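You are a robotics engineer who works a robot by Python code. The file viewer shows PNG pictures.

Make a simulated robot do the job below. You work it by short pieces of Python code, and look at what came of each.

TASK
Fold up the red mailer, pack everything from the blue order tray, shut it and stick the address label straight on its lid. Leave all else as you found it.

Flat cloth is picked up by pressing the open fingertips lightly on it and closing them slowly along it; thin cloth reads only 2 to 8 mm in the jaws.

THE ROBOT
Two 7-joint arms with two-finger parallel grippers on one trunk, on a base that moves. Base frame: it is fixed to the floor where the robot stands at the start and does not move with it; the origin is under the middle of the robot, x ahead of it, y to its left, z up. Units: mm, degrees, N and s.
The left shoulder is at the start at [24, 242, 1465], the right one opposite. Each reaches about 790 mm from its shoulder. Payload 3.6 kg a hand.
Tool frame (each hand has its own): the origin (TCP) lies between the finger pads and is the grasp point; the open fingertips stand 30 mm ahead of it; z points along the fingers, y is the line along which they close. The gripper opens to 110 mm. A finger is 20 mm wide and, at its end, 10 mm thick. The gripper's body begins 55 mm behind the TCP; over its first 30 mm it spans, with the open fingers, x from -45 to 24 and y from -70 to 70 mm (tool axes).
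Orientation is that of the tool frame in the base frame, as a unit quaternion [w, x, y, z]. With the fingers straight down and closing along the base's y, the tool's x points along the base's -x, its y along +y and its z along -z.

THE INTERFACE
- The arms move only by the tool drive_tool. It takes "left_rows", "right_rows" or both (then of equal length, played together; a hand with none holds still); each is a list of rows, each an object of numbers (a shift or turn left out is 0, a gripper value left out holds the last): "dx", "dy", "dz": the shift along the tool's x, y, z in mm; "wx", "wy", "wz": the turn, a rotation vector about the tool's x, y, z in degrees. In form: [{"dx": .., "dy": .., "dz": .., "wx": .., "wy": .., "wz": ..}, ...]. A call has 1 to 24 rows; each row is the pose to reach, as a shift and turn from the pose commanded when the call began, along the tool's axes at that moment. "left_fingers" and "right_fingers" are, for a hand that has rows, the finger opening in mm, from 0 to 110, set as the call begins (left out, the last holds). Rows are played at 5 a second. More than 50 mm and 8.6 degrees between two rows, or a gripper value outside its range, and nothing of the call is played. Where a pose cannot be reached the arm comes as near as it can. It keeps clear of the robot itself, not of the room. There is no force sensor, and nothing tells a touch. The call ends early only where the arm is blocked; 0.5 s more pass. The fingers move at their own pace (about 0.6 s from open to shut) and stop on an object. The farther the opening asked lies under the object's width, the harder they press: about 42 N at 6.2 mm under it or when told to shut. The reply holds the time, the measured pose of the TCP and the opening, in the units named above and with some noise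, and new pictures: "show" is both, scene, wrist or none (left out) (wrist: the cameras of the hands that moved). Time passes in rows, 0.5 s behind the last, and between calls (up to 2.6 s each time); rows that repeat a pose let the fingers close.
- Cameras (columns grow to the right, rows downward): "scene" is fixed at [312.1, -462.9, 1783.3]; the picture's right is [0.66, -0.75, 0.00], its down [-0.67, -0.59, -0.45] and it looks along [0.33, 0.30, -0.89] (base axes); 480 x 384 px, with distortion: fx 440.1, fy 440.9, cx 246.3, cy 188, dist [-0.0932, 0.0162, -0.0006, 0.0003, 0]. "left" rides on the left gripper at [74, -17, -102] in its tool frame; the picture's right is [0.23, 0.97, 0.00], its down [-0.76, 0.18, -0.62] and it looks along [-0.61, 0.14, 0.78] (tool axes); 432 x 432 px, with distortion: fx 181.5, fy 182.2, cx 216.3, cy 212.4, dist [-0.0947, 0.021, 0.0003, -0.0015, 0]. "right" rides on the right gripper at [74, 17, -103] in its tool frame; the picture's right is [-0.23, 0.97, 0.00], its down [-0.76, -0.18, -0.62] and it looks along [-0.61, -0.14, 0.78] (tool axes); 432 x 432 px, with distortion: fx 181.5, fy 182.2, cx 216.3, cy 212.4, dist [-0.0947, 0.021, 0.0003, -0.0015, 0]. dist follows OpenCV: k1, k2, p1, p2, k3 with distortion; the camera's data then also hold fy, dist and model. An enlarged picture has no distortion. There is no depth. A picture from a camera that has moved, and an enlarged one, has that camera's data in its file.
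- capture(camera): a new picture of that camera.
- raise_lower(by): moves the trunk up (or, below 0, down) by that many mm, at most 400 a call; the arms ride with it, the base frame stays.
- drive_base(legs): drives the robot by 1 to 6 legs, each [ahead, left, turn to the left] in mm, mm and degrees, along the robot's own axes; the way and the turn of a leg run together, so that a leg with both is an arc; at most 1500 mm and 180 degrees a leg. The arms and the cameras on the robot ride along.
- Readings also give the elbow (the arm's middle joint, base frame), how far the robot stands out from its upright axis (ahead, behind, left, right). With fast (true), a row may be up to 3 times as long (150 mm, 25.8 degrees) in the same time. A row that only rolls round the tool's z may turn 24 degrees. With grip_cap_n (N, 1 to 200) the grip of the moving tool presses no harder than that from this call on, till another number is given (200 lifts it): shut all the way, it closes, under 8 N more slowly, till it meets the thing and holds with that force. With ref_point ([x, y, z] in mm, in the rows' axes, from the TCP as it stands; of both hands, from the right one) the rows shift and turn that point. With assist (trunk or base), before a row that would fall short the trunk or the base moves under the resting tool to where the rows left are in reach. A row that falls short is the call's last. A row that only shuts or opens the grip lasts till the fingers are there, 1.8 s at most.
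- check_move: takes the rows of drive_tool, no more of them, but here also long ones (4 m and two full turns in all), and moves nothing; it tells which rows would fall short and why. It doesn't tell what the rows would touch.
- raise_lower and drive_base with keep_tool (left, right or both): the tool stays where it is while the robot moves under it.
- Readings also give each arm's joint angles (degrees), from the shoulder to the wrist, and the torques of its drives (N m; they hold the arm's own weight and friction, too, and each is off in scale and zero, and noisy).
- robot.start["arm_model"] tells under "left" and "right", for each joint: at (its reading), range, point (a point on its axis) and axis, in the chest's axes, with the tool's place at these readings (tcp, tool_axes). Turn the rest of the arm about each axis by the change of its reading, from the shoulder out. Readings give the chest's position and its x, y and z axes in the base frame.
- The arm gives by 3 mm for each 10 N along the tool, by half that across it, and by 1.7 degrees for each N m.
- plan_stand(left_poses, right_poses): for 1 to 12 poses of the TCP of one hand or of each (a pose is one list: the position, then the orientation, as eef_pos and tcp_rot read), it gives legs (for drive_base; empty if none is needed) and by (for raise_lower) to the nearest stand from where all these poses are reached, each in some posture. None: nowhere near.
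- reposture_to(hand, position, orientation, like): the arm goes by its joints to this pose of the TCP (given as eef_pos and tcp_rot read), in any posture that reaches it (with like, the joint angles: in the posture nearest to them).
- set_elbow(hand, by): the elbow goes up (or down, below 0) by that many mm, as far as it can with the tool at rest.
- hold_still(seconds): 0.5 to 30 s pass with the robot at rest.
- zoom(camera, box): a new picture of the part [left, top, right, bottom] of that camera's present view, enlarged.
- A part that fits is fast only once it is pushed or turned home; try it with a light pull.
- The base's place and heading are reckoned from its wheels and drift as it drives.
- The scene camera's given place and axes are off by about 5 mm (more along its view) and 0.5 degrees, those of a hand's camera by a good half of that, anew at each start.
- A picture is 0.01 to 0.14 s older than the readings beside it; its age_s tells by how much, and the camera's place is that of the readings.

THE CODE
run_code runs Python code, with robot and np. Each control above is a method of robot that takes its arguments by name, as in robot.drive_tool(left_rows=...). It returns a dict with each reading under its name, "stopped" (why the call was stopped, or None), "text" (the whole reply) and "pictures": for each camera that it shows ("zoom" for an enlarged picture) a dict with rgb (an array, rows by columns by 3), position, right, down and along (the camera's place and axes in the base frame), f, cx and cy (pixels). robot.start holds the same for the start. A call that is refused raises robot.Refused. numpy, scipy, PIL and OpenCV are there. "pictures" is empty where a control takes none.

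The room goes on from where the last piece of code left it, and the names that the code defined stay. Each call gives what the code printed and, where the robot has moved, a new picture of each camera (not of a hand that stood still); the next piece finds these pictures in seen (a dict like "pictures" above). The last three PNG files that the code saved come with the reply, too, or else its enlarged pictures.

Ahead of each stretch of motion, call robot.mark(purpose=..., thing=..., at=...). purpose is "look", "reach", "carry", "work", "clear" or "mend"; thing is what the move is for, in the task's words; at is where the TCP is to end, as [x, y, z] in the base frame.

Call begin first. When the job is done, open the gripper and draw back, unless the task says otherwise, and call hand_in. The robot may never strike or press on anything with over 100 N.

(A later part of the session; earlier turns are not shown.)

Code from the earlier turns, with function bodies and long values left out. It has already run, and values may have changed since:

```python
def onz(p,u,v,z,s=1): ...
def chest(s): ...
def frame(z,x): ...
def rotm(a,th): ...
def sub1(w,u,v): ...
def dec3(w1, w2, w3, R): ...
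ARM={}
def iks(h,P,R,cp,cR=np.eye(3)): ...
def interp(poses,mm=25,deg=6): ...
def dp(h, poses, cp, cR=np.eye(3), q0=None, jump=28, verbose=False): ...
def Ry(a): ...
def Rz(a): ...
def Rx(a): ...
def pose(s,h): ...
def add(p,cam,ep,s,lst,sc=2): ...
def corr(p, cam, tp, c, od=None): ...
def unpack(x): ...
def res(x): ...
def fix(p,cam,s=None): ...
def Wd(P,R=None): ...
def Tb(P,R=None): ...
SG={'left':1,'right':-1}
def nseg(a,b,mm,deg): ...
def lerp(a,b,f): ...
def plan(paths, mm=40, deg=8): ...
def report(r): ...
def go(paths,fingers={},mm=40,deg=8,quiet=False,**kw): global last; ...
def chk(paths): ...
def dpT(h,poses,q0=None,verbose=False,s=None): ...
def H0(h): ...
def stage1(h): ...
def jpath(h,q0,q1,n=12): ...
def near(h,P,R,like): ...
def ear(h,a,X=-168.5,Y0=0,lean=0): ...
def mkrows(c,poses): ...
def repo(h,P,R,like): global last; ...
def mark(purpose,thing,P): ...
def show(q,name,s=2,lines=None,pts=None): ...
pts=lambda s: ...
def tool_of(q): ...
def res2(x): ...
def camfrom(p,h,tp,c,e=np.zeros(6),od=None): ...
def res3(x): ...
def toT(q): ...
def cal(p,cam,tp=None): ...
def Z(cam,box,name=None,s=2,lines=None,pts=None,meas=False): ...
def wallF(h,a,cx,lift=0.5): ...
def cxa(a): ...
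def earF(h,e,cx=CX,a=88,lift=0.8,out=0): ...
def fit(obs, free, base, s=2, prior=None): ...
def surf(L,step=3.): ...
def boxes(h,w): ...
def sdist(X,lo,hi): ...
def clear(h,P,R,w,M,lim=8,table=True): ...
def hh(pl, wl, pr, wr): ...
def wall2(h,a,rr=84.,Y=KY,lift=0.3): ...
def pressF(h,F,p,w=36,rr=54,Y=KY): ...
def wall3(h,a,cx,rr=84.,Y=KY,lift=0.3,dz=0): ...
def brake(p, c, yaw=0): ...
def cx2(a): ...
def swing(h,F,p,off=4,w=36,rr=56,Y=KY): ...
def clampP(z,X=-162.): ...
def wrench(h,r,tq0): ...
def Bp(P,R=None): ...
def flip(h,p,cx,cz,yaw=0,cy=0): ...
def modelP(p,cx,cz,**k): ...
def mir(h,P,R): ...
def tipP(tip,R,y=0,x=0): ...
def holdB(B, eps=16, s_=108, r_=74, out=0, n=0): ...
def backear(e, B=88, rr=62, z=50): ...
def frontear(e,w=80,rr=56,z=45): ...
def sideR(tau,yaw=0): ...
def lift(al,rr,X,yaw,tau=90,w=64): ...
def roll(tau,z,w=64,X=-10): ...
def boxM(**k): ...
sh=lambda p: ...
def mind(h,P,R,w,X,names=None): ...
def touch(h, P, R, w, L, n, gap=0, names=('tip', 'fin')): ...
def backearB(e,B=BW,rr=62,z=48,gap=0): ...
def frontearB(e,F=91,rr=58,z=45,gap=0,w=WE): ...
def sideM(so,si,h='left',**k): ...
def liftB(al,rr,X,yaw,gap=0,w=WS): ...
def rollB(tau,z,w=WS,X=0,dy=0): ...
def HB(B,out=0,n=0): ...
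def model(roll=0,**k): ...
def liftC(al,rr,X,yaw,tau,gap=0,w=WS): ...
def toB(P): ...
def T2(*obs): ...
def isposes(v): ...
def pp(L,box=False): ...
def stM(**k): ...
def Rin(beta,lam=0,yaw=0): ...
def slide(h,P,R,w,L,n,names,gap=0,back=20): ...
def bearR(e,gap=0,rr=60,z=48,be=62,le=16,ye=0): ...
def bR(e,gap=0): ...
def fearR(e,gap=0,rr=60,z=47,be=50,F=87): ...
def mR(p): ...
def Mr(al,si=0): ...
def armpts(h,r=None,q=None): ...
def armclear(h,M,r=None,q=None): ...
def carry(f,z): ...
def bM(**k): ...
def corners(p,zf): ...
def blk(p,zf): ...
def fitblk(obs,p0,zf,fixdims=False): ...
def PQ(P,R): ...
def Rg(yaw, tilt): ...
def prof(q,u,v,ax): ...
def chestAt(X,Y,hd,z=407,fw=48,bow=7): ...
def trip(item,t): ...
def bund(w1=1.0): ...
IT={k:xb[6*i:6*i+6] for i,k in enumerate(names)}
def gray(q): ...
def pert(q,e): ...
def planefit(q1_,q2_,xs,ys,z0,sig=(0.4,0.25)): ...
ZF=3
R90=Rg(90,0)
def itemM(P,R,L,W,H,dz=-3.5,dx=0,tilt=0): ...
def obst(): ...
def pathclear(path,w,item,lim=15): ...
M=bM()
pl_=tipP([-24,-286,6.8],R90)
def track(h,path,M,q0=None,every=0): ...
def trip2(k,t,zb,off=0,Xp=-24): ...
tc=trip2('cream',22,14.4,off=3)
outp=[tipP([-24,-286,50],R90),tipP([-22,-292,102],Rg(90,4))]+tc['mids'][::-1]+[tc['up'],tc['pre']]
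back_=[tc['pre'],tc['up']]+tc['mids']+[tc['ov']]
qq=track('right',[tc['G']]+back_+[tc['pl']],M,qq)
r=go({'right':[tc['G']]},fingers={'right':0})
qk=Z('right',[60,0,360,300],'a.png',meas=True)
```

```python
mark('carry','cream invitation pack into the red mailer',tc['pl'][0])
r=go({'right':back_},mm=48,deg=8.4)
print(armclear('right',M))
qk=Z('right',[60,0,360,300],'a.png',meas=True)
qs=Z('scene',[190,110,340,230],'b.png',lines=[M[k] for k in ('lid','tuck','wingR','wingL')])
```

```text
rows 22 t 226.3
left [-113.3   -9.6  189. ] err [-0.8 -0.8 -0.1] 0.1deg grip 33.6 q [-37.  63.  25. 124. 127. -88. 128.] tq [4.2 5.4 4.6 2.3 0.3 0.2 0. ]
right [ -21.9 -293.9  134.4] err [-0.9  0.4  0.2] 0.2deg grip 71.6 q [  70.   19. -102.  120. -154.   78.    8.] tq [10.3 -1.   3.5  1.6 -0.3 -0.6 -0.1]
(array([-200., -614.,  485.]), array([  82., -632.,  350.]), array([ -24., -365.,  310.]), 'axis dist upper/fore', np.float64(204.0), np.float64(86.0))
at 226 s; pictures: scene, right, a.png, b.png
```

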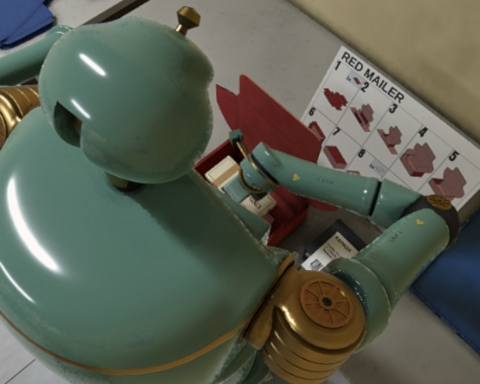

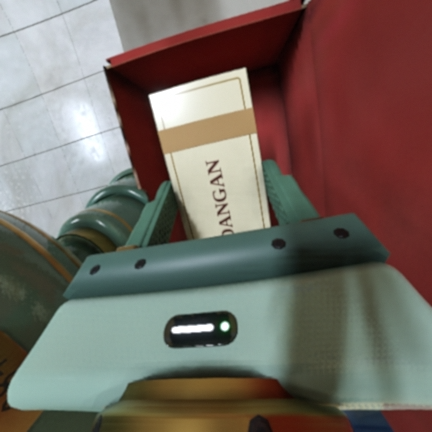

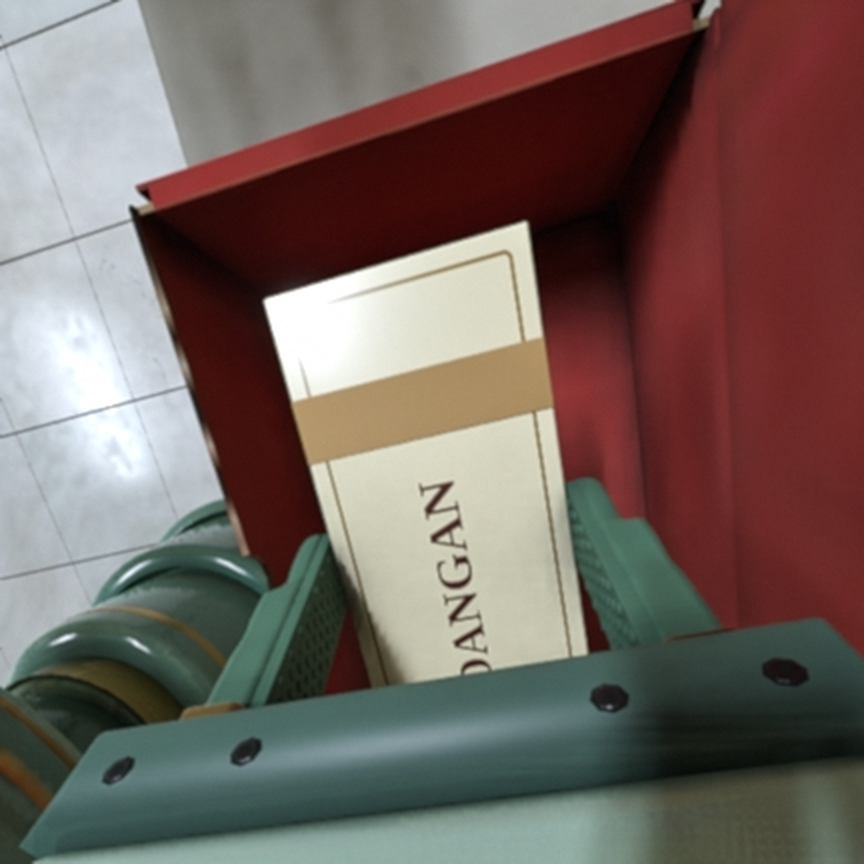

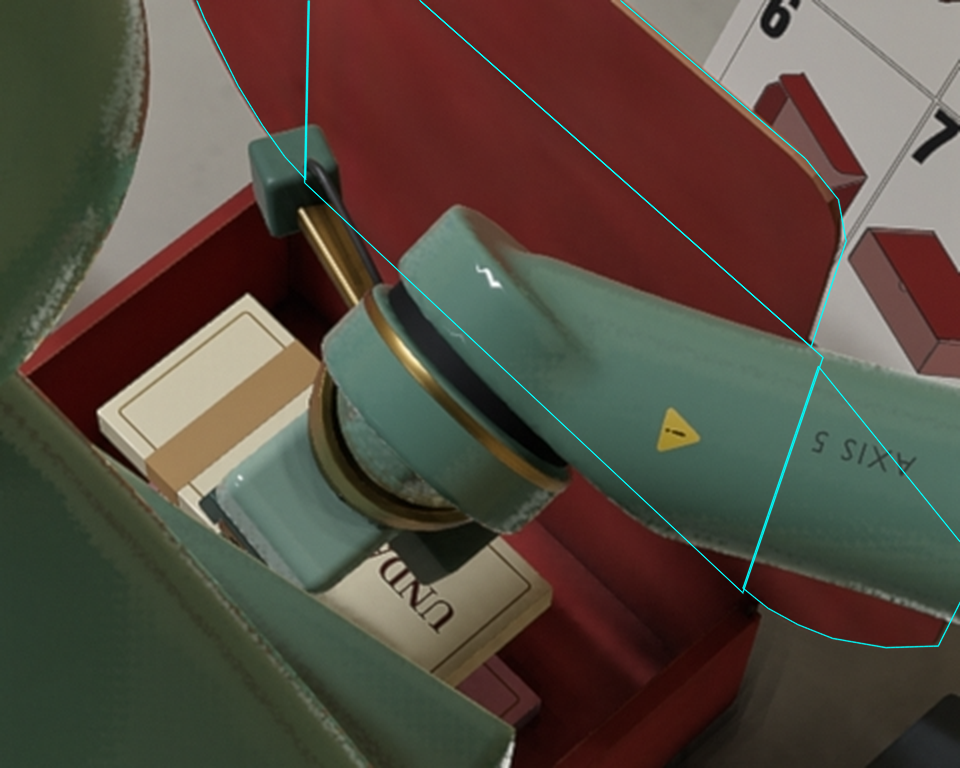

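```python
mark('carry','cream invitation pack into the red mailer',tc['pl'][0])
pl_=(tc['pl'][0]+[0,0,0.6],tc['pl'][1])
r=go({'right':[(pl_[0]+[0,0,40],pl_[1]),(pl_[0]+[0,0,10],pl_[1]),pl_]},mm=46)
IT['green'][:2]=[301,-874.3]; IT['yellow'][:3]=[442.1,-867,9]
tg=trip2('green',24,28.4,off=5)
outp=[(pl_[0]+[0,0,42],pl_[1]),tg['ov']]+tg['mids'][::-1]+[tg['up'],tg['pre']]
back_=[tg['pre'],tg['up']]+tg['mids']+[tg['ov']]
print('out'); pathclear([pl_]+outp+[tg['G']],84,None,12)
print('back'); pathclear([tg['G']]+back_+[tg['pl']],56,tg['item'],12)
chk({'right':outp+[tg['G']]+back_+[tg['pl']]})
qk=Z('right',[60,0,360,300],'a.png',meas=True)
```

```text
rows 3 t 227.2
left [-113.4   -9.3  188.9] err [-0.9 -0.5 -0.2] 0.0deg grip 33.6 q [-37.  63.  25. 124. 127. -88. 128.] tq [ 4.4  6.   4.5  2.2  0.3  0.2 -0. ]
right [ -25.3 -294.3   50.3] err [-1.3 -0.   0.5] 0.2deg grip 71.6 q [  60.   18. -106.  108. -159.   68.    6.] tq [10.  -1.8  2.4  1.2 -0.1 -0.1 -0.1]
out
back
every row is in reach
at 227 s; pictures: scene, right, a.png
```

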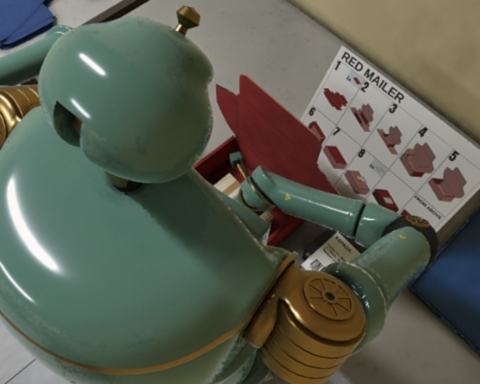

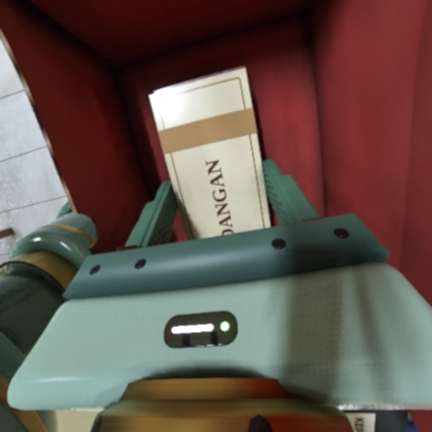

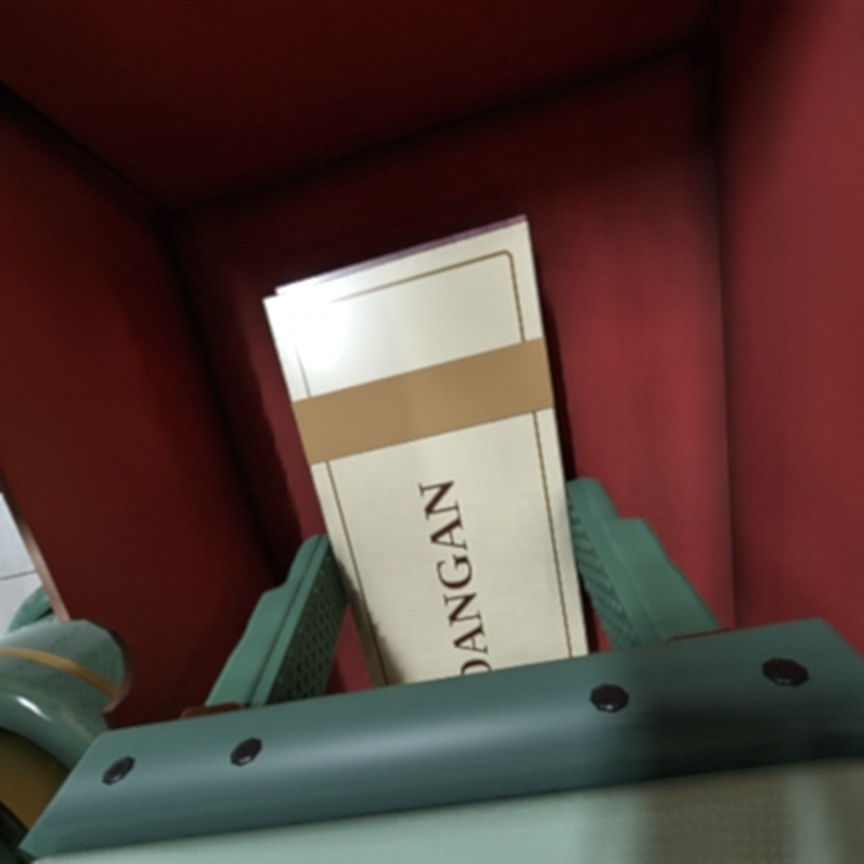

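```python
mark('clear','cream invitation pack',outp[1][0])
r=go({'right':[pl_]},fingers={'right':84},quiet=True); print(r['right_grip_width']); assert r['right_grip_width']>79
r=go({'right':outp[:2]},mm=48,quiet=True)
qk=Z('right',[60,0,360,300],'b.png',meas=True)
mark('reach','blue order tray: green thank-you pack',tg['pre'][0])
r=go({'right':outp[2:]},fingers={'right':66},mm=48,deg=8.4)
print(armpts('right'))
qk=Z('right',[60,0,360,300],'a.png',meas=True,lines=[l for k in ('green','yellow') for l in blk(IT[k],ZF)])
```

```text
84.3
rows 19 t 232.9
left [-113.2   -9.6  189. ] err [-0.7 -0.8 -0.1] 0.1deg grip 33.6 q [-37.  63.  25. 124. 127. -88. 128.] tq [ 4.5  6.1  4.4  2.1  0.3  0.2 -0. ]
right [ 282.5 -880.5   82.3] err [-2.2 -0.7  0.2] 0.4deg grip 66.6 q [  70.   69. -104.   58.  -68.   37.  -45.] tq [ 9.9  7.6  2.2 -2.3  0.1 -0.4 -0.1]
[array([-199. , -613.7,  486.8]), array([ -22.7, -864.5,  421.8]), array([ 210.3, -907.1,  255.4]), array([ 284.2, -881.6,   82.1])]
at 233 s; pictures: scene, right, b.png, a.png
```

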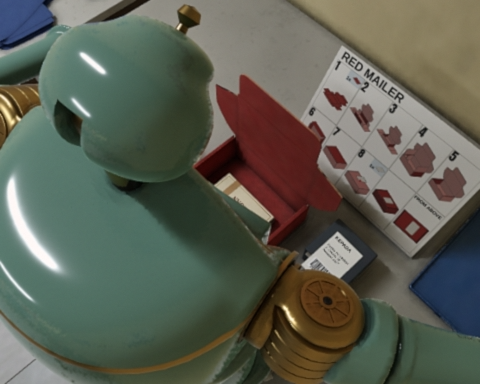

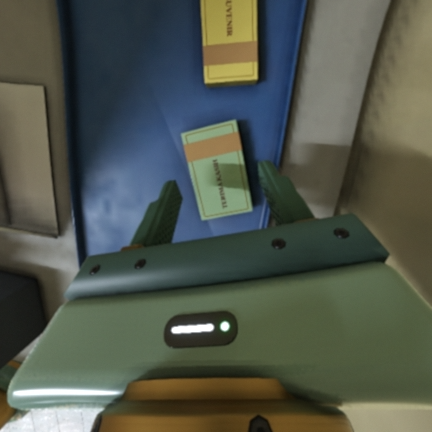

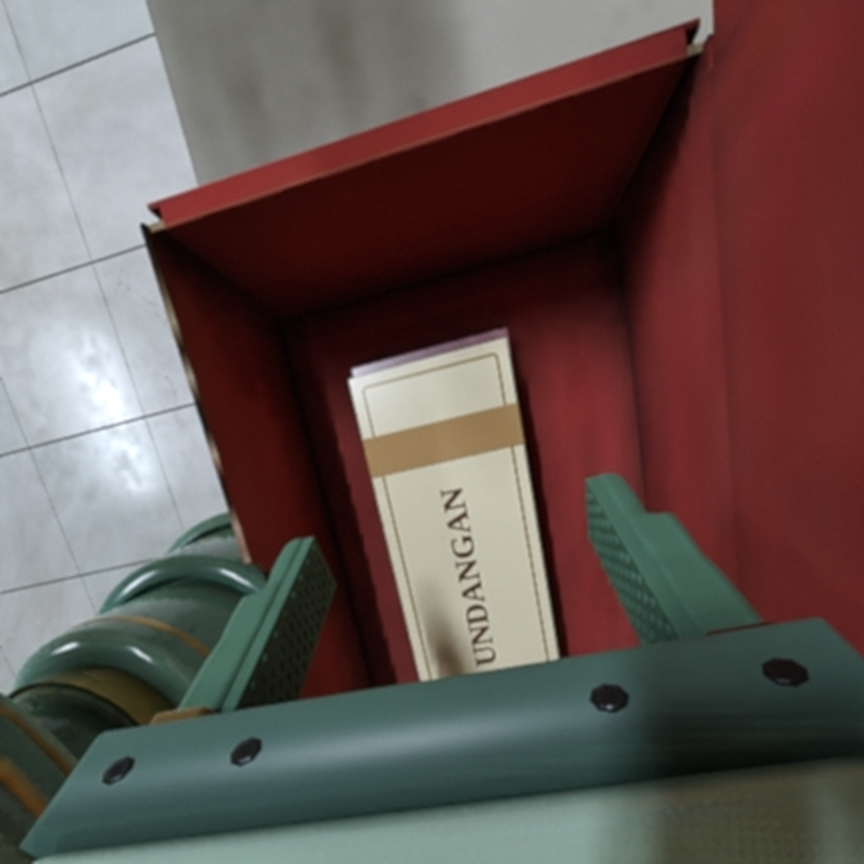

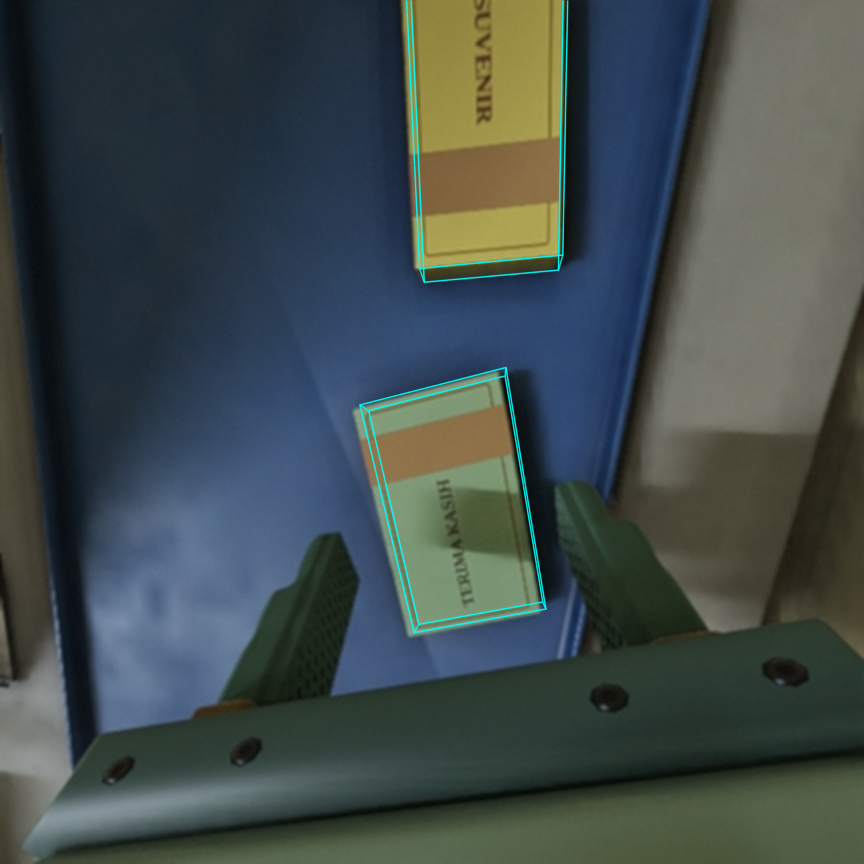

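```python
IT['green']=fitblk([(qk,(1,1,1),353,408),(qk,(1,-1,1),500,373),(qk,(-1,-1,1),541,612),(qk,(-1,1,1),409,637)],IT['green'],3,True)
print('rim inner',[onz(qk,u,v,13,2).round(1).tolist() for u,v in[(570,640),(610,470),(660,220)]],'floor edge',[onz(qk,u,v,3,2).round(1).tolist() for u,v in[(561,640),(598,470)]])
print('yellow',[onz(qk,u,v,14.5,2).round(1).tolist() for u,v in[(414,268),(559,256),(402,2),(565,2)]])
tg=trip2('green',24,28.4,off=6); P,R=tg['G']
print([(P+R@[x,y,z]).round(1).tolist() for x in(-10,10) for y in (-43,43) for z in (30,)],[(P+R@[-10,y,20]).round(1).tolist() for y in (-43,43)])
```

```text
[ 299.1 -872.4   18.7] res [ 1.  1. -1. -1. -1.  0.  0. -1.]
rim inner [[253.4, -928.8, 13.0], [322.9, -931.2, 13.0], [403.9, -931.1, 13.0]] floor edge [[249.8, -927.0, 3.0], [323.0, -928.7, 3.0]]
yellow [[383.0, -849.1, 14.5], [390.5, -899.4, 14.5], [455.1, -838.2, 14.5], [457.2, -889.3, 14.5]]
[[282.3, -832.7, 5.6], [309.9, -914.2, 5.6], [299.6, -826.9, 13.7], [327.2, -908.3, 13.7]] [[278.5, -834.0, 14.7], [306.1, -915.5, 14.7]]
at 233 s; pictures: none, as the robot has not moved
```

```python
G=(tg['G'][0]+[1.5,0.5,0],tg['G'][1])
mark('reach','blue order tray: green thank-you pack',G[0])
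r=go({'right':[(G[0]+[-1,0,16],G[1]),G]},fingers={'right':68},mm=30,quiet=True)
e=Tb(*pose(r,'right'))[0]-G[0]; print(e); assert abs(e[2])<2.5
mark('work','green thank-you pack: grip',G[0])
r=go({'right':[G]},fingers={'right':0},quiet=True); print(r['right_grip_width']); assert 53<r['right_grip_width']<59
qk=Z('right',[60,0,360,300],'b.png',meas=True)
back_=[tg['pre'],tg['up']]+tg['mids']+[tg['ov']]
mark('carry','green thank-you pack into the red mailer',tg['pl'][0])
r=go({'right':back_},mm=48,deg=8.4)
qk=Z('right',[60,0,360,300],'a.png',meas=True)
```

```text
[-3.3 -2.4  0.6]
55.2
rows 20 t 240.0
left [-113.3   -9.8  189. ] err [-0.8 -1.  -0.1] 0.1deg grip 33.6 q [-37.  63.  25. 124. 127. -88. 128.] tq [3.9 5.4 4.7 2.4 0.3 0.2 0. ]
right [ -20.6 -291.6  134.3] err [0.4 0.6 0.2] 0.2deg grip 55.2 q [  70.   20. -103.  120. -154.   74.    8.] tq [11.1 -0.8  3.4  1.4 -0.4 -0.4 -0. ]
at 240 s; pictures: scene, right, b.png, a.png
```

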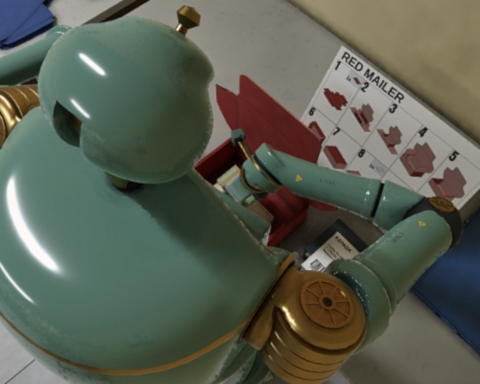

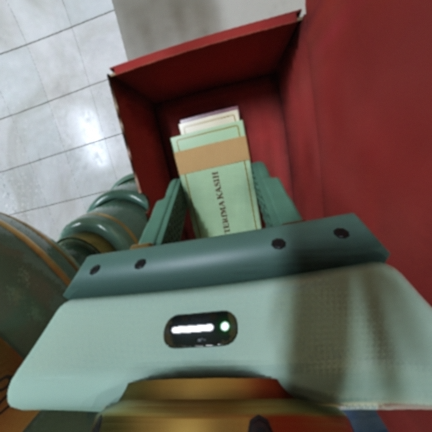

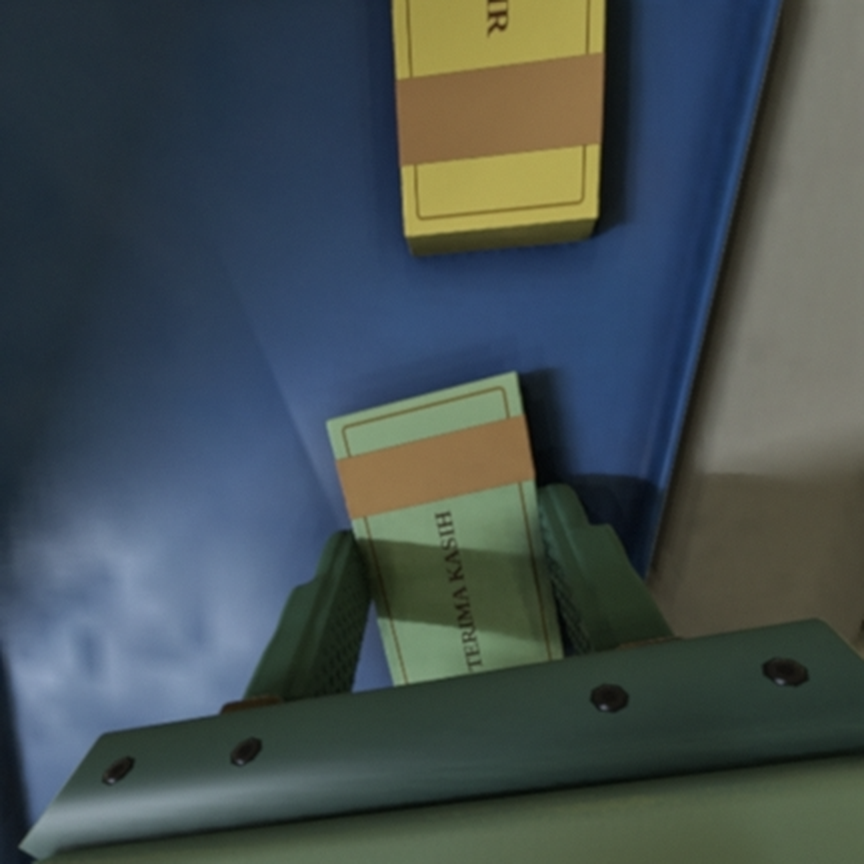

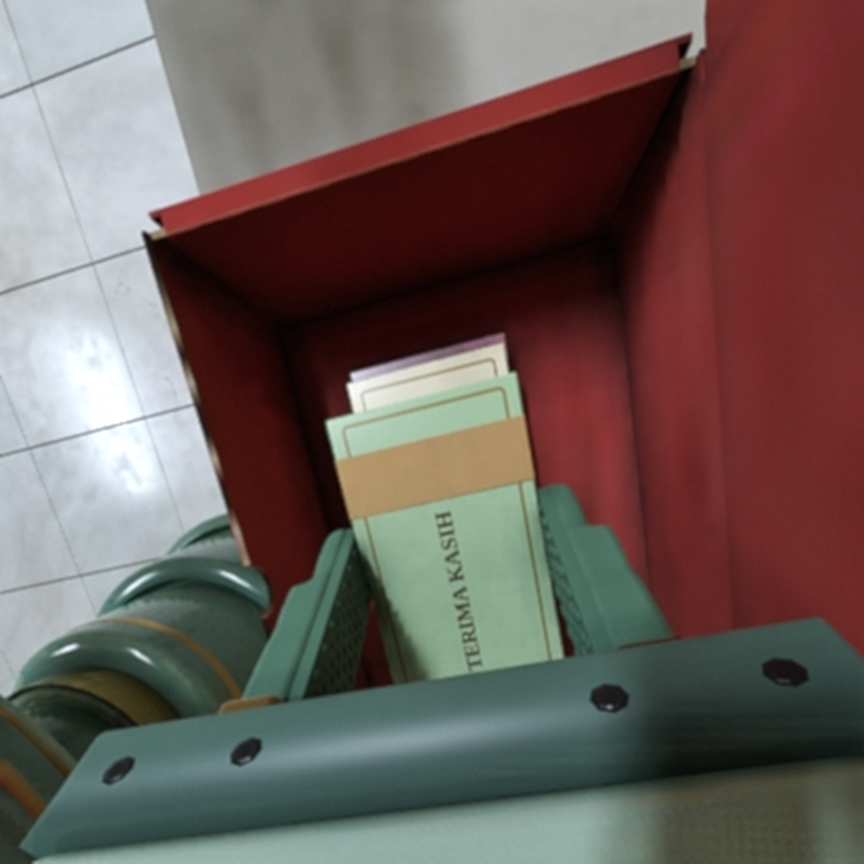

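```python
pl_=(tg['pl'][0]+[0,0,0.8],tg['pl'][1])
r=go({'right':[(pl_[0]+[0,0,30],pl_[1]),(pl_[0]+[0,0,8],pl_[1]),pl_]},mm=46)
IT['yellow'][:3]=[441.7,-865.8,8.7]
for t in (35,42,48):
    ty=trip2('yellow',t,41.4,off=-6)
    print(t,end=' '); chk({'right':[ty['ov']]+ty['mids'][::-1][:4]+ty['mids'][2:]+[ty['ov'],ty['pl']]})
    for dz,fw,bw in ((120,50,7),):
        cp,cR=chestAt(-304,-389,12,z=486-dz,fw=fw,bow=bw); P,R=Wd(*ty['G']); A=ARM['right']; print('   d',np.linalg.norm(cR.T@(P-cp)+cR.T@R@A['off']-A['S']).round(0))
qk=Z('right',[60,0,360,300],'a.png',meas=True)
```

```text
rows 3 t 241.1
left [-113.4   -9.2  188.8] err [-0.9 -0.4 -0.3] 0.0deg grip 33.6 q [-37.  63.  25. 124. 127. -88. 128.] tq [4.5 6.  4.5 2.3 0.3 0.2 0. ]
right [ -24.1 -292.5   64.8] err [-0.1 -0.3  0.9] 0.2deg grip 55.2 q [  62.   19. -107.  111. -158.   66.    8.] tq [10.  -1.3  3.   1.9 -0.2 -0.6 -0.1]
35 every row is in reach
   d 593.0
42 every row is in reach
   d 582.0
48 every row is in reach
   d 576.0
at 241 s; pictures: scene, right, a.png
```

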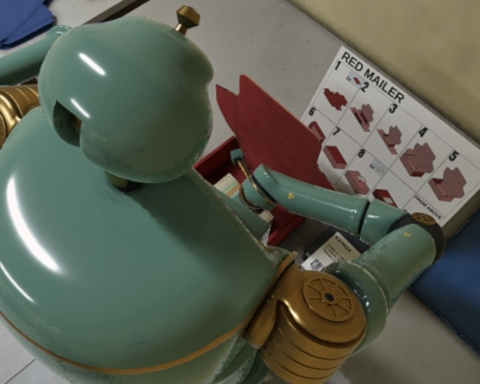

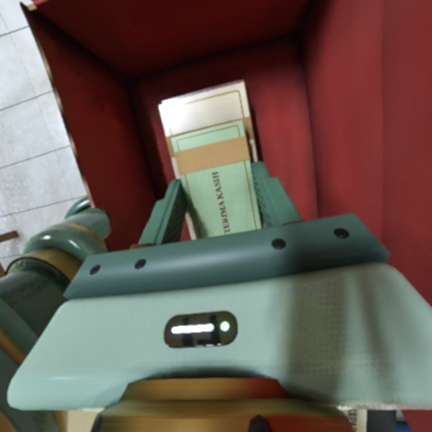

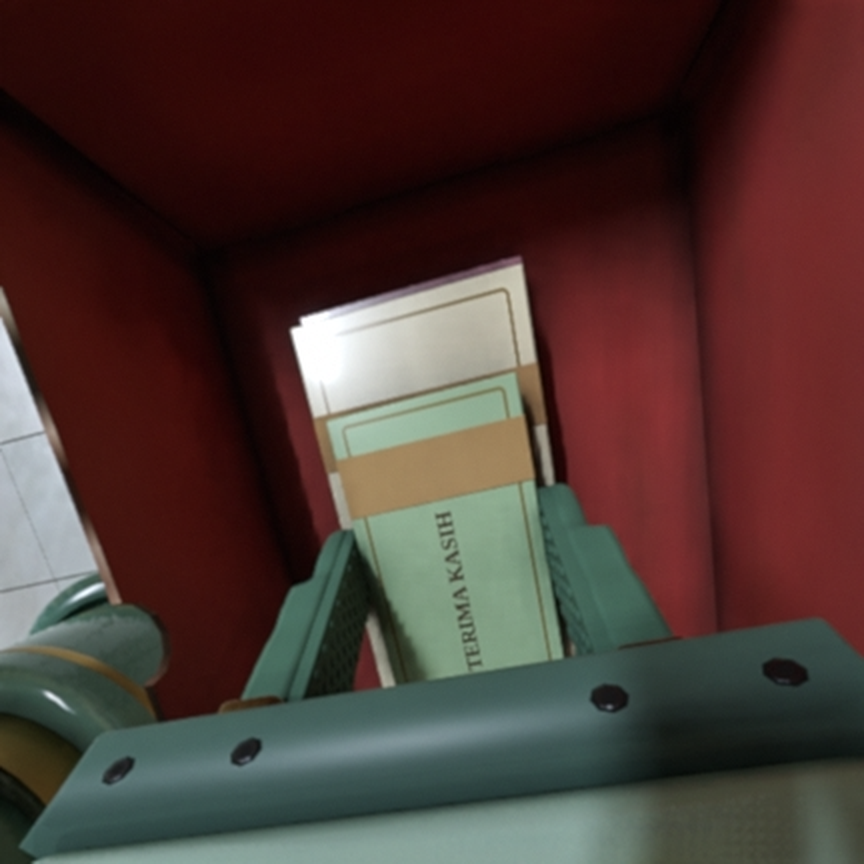

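```python
ty=trip2('yellow',42,41.4,off=-3)
u=Rz(8.7)@[1,0,0]; hi=(ty['G'][0]-u*75+[0,0,185],ty['G'][1])
o1=[(pl_[0]+[0,0,35],pl_[1]),(tg['ov'][0]+[0,-8,0],tg['ov'][1])]
m=ty['mids']; o2=[lerp(tg['mids'][4],m[4],0.4),lerp(tg['mids'][3],m[3],0.7),m[2],(m[1][0]+[0,-10,15],m[1][1]),(m[0][0]+[20,-20,50],m[0][1]),hi]
pathclear([pl_]+o1+o2,68,None,14); chk({'right':o1+o2}); qq=track('right',[pl_]+o1+o2,M)
```

```text
every row is in reach
jump [  -3. -579.  135.] [  84.   82. -131.  135. -123.   24.  -29.] [  52.   87.  -98.  133. -109.   25.  -46.]
jump [   2. -599.  135.] [  52.   87.  -98.  133. -109.   25.  -46.] [  91.   91. -138.  131.  -94.   22.  -60.]
jump [ 269. -838.  202.] [ 120.   93. -142.   94.  -84.   27.  -29.] [ -1.  89. -19.  90. -85.  27. -26.]
forearm-lid (np.float64(83.0), array([ -24., -292.,   64.]), array([  58., -637.,  310.])) elbow minY (np.float64(-923.0), array([  22., -639.,  138.])) margin (np.float64(1.0), np.int64(3), array([   8., -620.,  135.])) end [  31.   71.  -27.   71. -113.   50.  -23.]
at 241 s; pictures: scene
```

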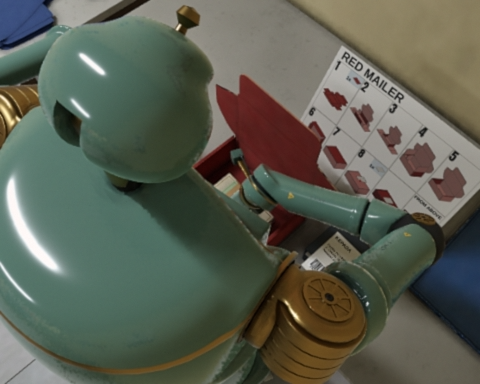

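```python
mark('clear','green thank-you pack',o1[1][0])
r=go({'right':[pl_]},fingers={'right':68},quiet=True); print(r['right_grip_width']); assert r['right_grip_width']>63
r=go({'right':o1},mm=48,quiet=True)
qk=Z('right',[60,0,360,300],'b.png',meas=True)
mark('reach','blue order tray: yellow coupon pack',hi[0]-[0,0,120])
r=go({'right':o2},mm=48,deg=8.4)
r=robot.raise_lower(by=-120); last=r; print(r['stopped'],Tb(*chest(r)),r['stands out']); cmd={h:pose(last,h) for h in SG}; report(r)
print(armpts('right'))
qk=Z('right',[60,0,360,300],'a.png',meas=True,lines=blk(IT['yellow'],ZF))
ql=Z('left',[0,0,432,432],'c.png',meas=True)
chk({'right':[ty['G']]})
```

```text
68.2
rows 19 t 246.7
left [-113.1   -9.5  188.8] err [-0.6 -0.7 -0.3] 0.1deg grip 33.6 q [-37.  63.  25. 124. 127. -88. 128.] tq [3.5 6.2 4.7 2.4 0.4 0.2 0.1]
right [ 343.  -881.6  219. ] err [-1.7 -1.  -0.6] 0.3deg grip 68.2 q [ 78.  79. -94.  71. -87.  32. -18.] tq [ 9.5  4.9  3.6 -1.5  0.1 -0.7 -0.1]
None (array([-234.3, -373. ,  370.1]), array([[ 1. , -0.2,  0.2],
       [ 0.2,  1. ,  0. ],
       [-0.2,  0. ,  1. ]])) [557.0, 320.0, 606.0, 672.0]
left [-113.2   -9.7   69.1] err [0. 0. 0.] 0.0deg grip 33.6 q [-54.  66.  39. 129. 127. -77. 119.] tq [ 2.5  3.5  4.1  1.9  0.3  0.2 -0. ]
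right [ 343.8 -881.4  101. ] err [0. 0. 0.] 0.0deg grip 68.2 q [ 53.  85. -61.  79. -95.  34. -14.] tq [ 7.2 12.3  3.9 -1.5  0.1 -0.7 -0.1]
[array([-165.3, -605.6,  366.7]), array([ -55. , -897.3,  335.8]), array([ 218.9, -900. ,  242.4]), array([ 344.6, -881.4,  101.1])]
every row is in reach
at 249 s; pictures: scene, right, left, b.png, a.png, c.png
```

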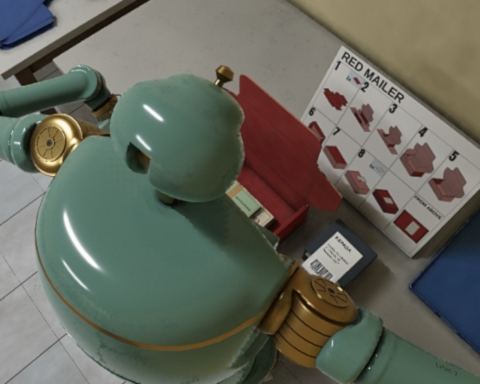

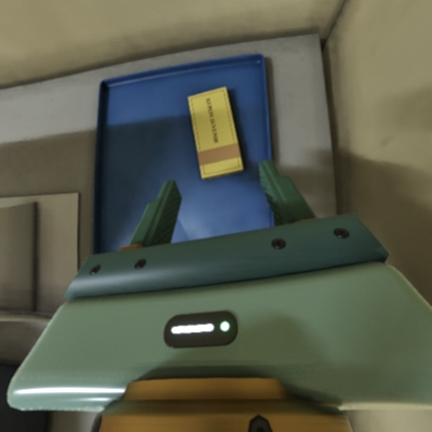

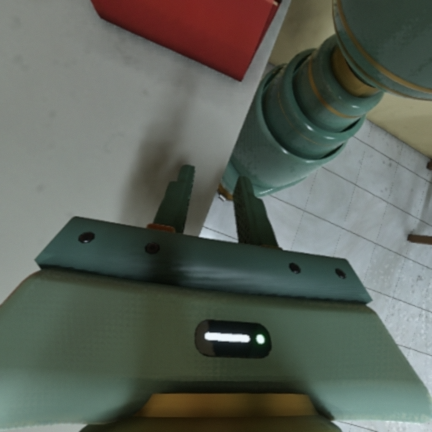

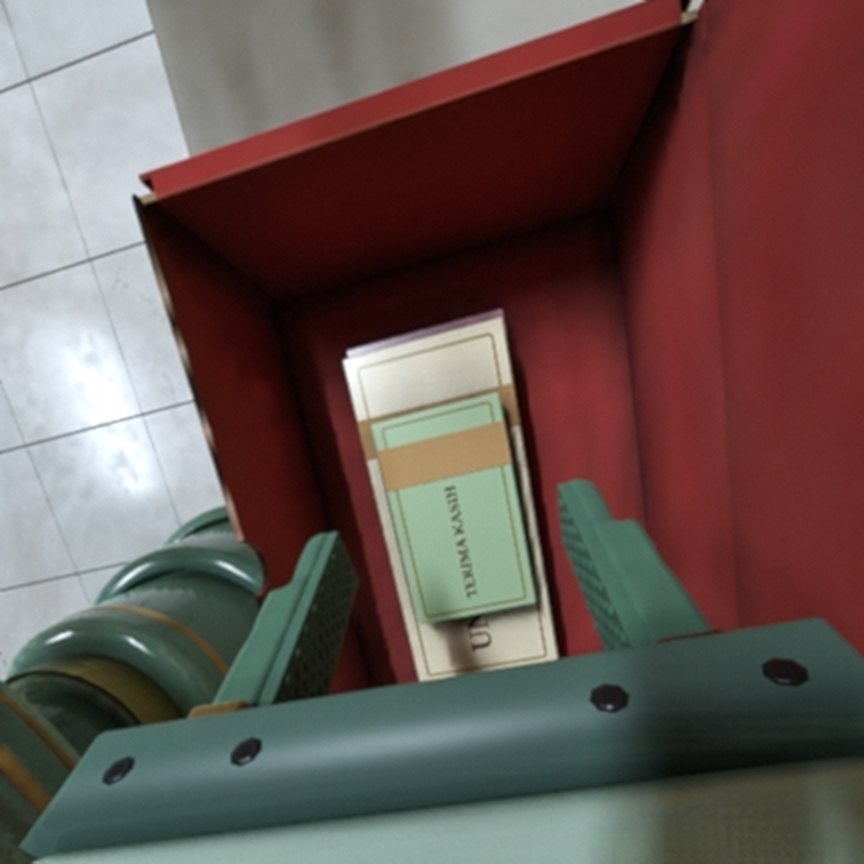

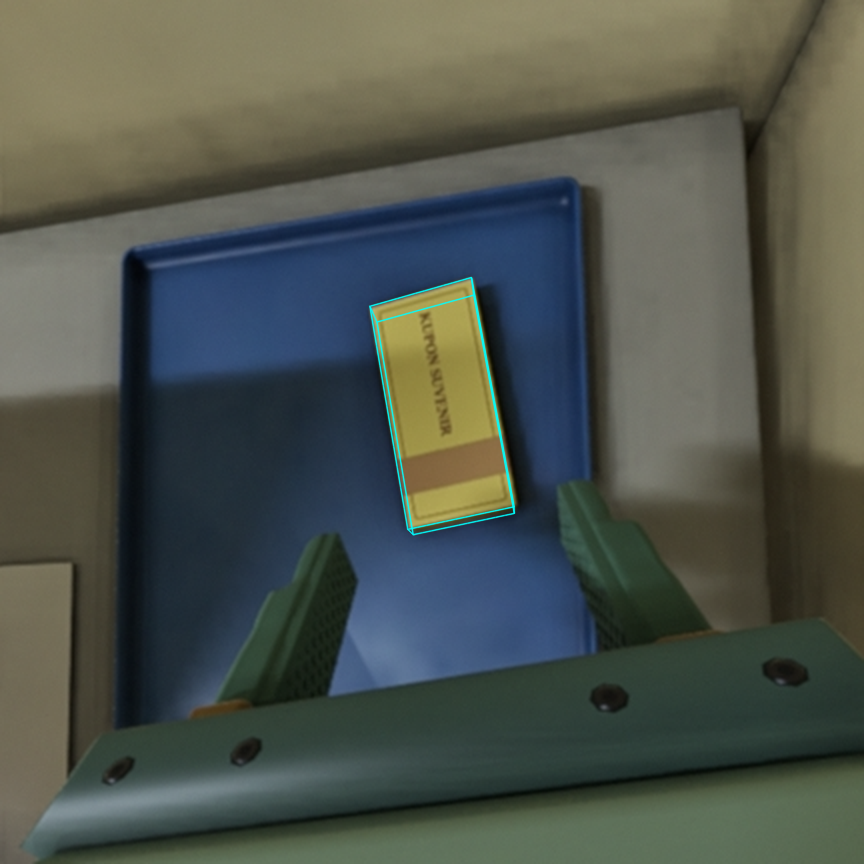

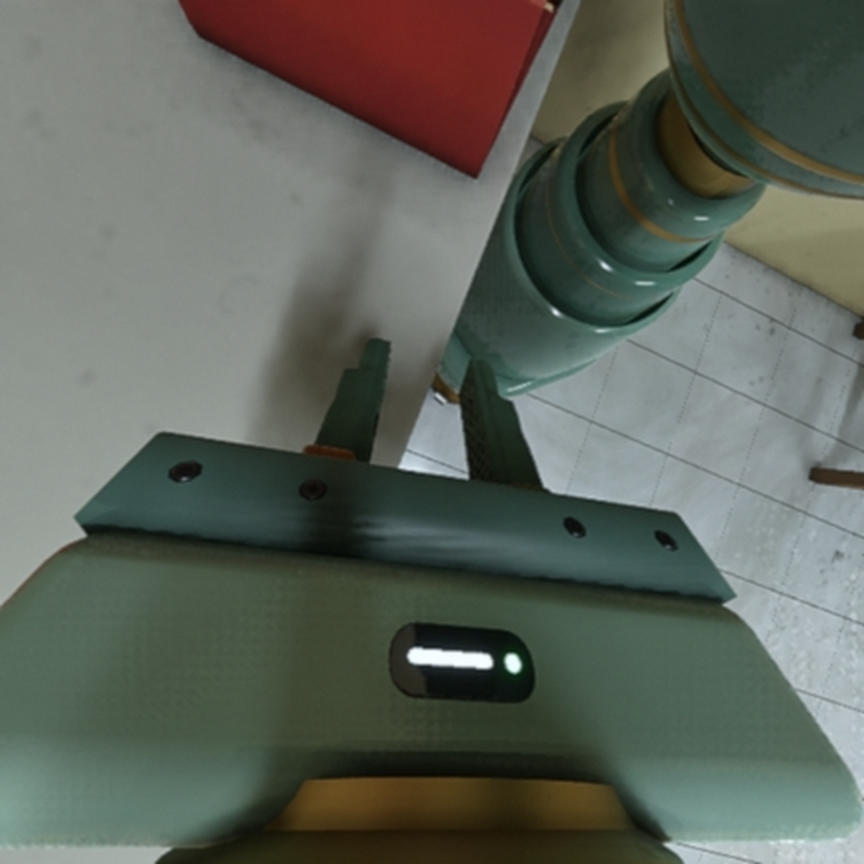

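```python
G=(ty['G'][0]+[2,0.8,-0.8],ty['G'][1])
mark('reach','blue order tray: yellow coupon pack',G[0])
r=go({'right':[(G[0]-u*14+[0,0,22],G[1]),G]},fingers={'right':64},mm=36,quiet=True)
e=Tb(*pose(r,'right'))[0]-G[0]; print(e); assert abs(e[2])<2.5
mark('work','yellow coupon pack: grip',G[0])
r=go({'right':[G]},fingers={'right':0},quiet=True); print(r['right_grip_width']); assert 46<r['right_grip_width']<53
qk=Z('right',[60,0,360,300],'b.png',meas=True)
mark('carry','yellow coupon pack into the red mailer',ty['pl'][0])
r=go({'right':[(G[0]-u*12+[0,0,20],G[1]),(G[0]-u*85+[0,10,36],G[1])]},mm=40,quiet=True)
r=robot.raise_lower(by=120); last=r; print(r['stopped'],Tb(*chest(r))[0]); cmd={h:pose(last,h) for h in SG}; report(r)
qk=Z('right',[60,0,360,300],'a.png',meas=True)
back_=[(m[0][0]+[20,-15,25],m[0][1]),(m[1][0]+[0,-5,8],m[1][1])]+m[2:]+[ty['ov']]
pathclear([Tb(*cmd['right'])]+back_+[ty['pl']],50,ty['item'],12); chk({'right':back_+[ty['pl']]})
```

```text
[ 0.4  0.7 -0.4]
48.9
None [-267.5 -380.8  485.7]
left [-113.5   -9.3  188.4] err [0. 0. 0.] 0.0deg grip 33.6 q [-52.  73.  33. 124. 129. -73. 119.] tq [4.  4.2 4.9 2.2 0.4 0.1 0.1]
right [ 337.7 -870.9  188. ] err [0. 0. 0.] 0.0deg grip 48.9 q [  39.   75.  -47.   72. -103.   37.  -16.] tq [ 8.7 14.6  4.1 -0.4  0.1 -0.7 -0.1]
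every row is in reach
at 254 s; pictures: scene, right, left, b.png, a.png
```

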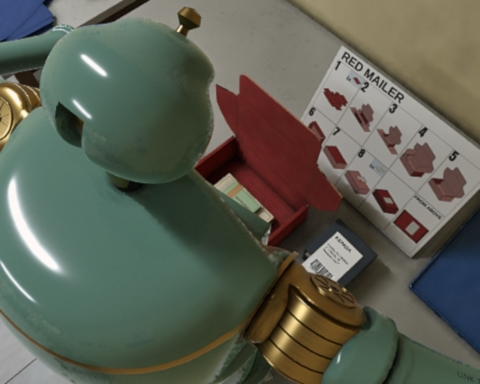

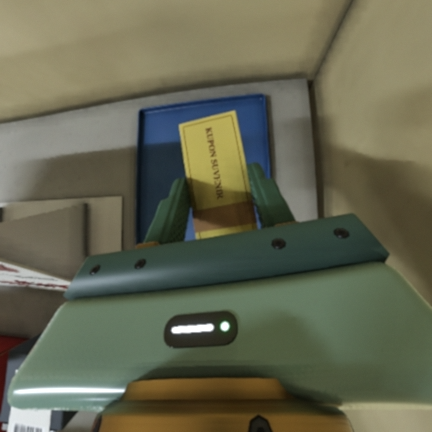

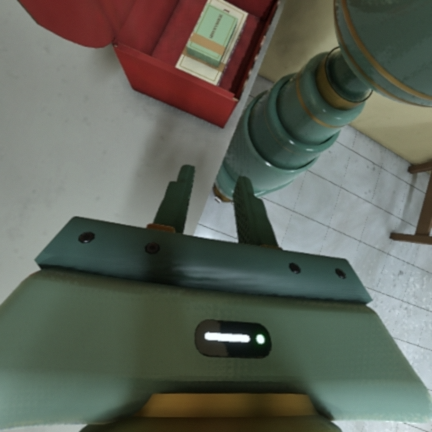

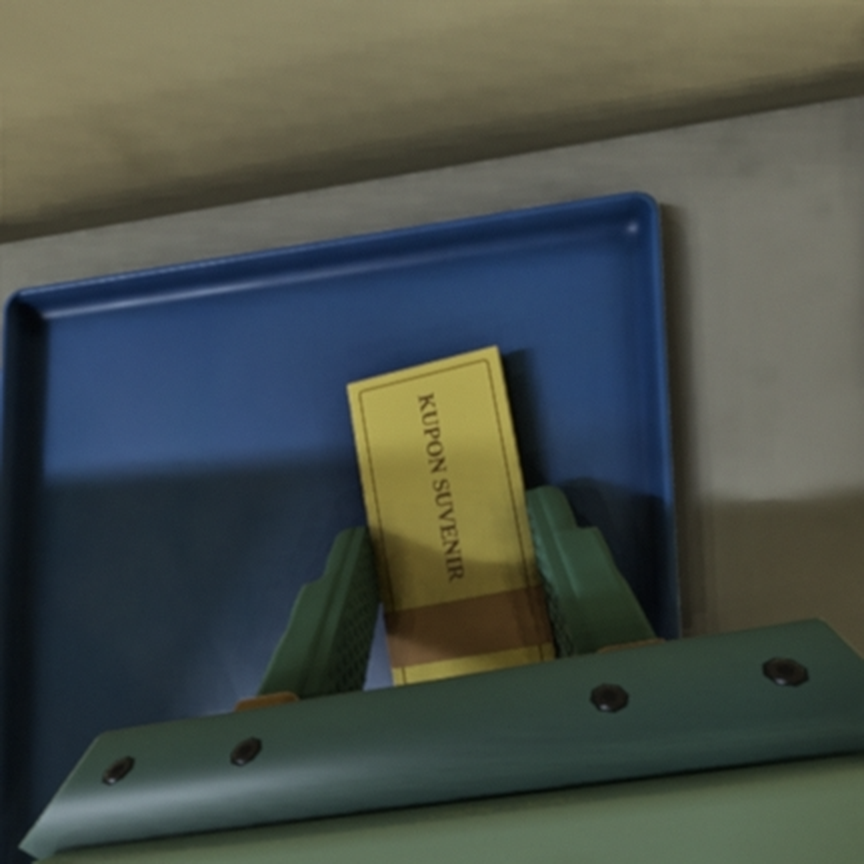

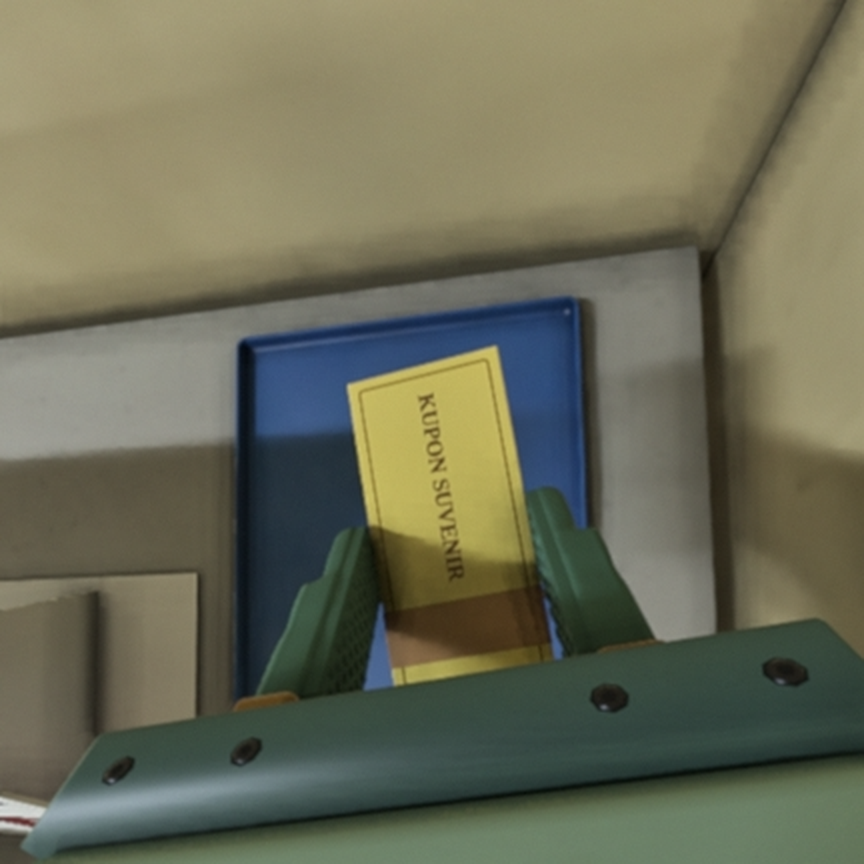

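```python
qq=track('right',[Tb(*cmd['right'])]+back_+[ty['pl']],M)
mark('carry','yellow coupon pack into the red mailer',ty['pl'][0])
r=go({'right':back_[:1]},mm=48,deg=8.4,quiet=True)
qtray=Z('right',[0,0,432,432],'b.png',meas=True)
r=go({'right':back_[1:]},mm=48,deg=8.4)
print(armclear('right',M))
qk=Z('right',[60,0,360,300],'a.png',meas=True)
chk({'right':[ty['pl']]})
```

```text
jump [  -3. -580.  135.] [  81.   91. -128.  131.  -89.   21.  -65.] [ 41.  88. -88. 133. -99.  22. -55.]
forearm-lid (np.float64(97.0), array([ -23., -309.,   93.]), array([  21., -717.,  287.])) elbow minY (np.float64(-923.0), array([  80., -713.,  143.])) margin (np.float64(0.0), np.int64(5), array([ -23., -309.,   93.])) end [  44.   33.  -91.  116. -163.   50.   -0.]
rows 15 t 258.6
left [-113.9   -9.3  188.9] err [-0.4  0.1  0.5] 0.1deg grip 33.6 q [-52.  74.  32. 124. 129. -73. 119.] tq [ 4.9  4.2  4.5  1.7  0.4  0.2 -0. ]
right [ -21.6 -307.6  131.4] err [-0.6  1.4 -0.2] 0.3deg grip 48.9 q [  33.   32.  -72.  125. -163.   69.  -18.] tq [ 7.2  0.6  2.2  2.9  0.  -0.8 -0.1]
(array([-200., -614.,  486.]), array([ -34., -724.,  244.]), array([ -22., -436.,  273.]), 'axis dist upper/fore', np.float64(271.0), np.float64(108.0))
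every row is in reach
at 259 s; pictures: scene, right, b.png, a.png
```

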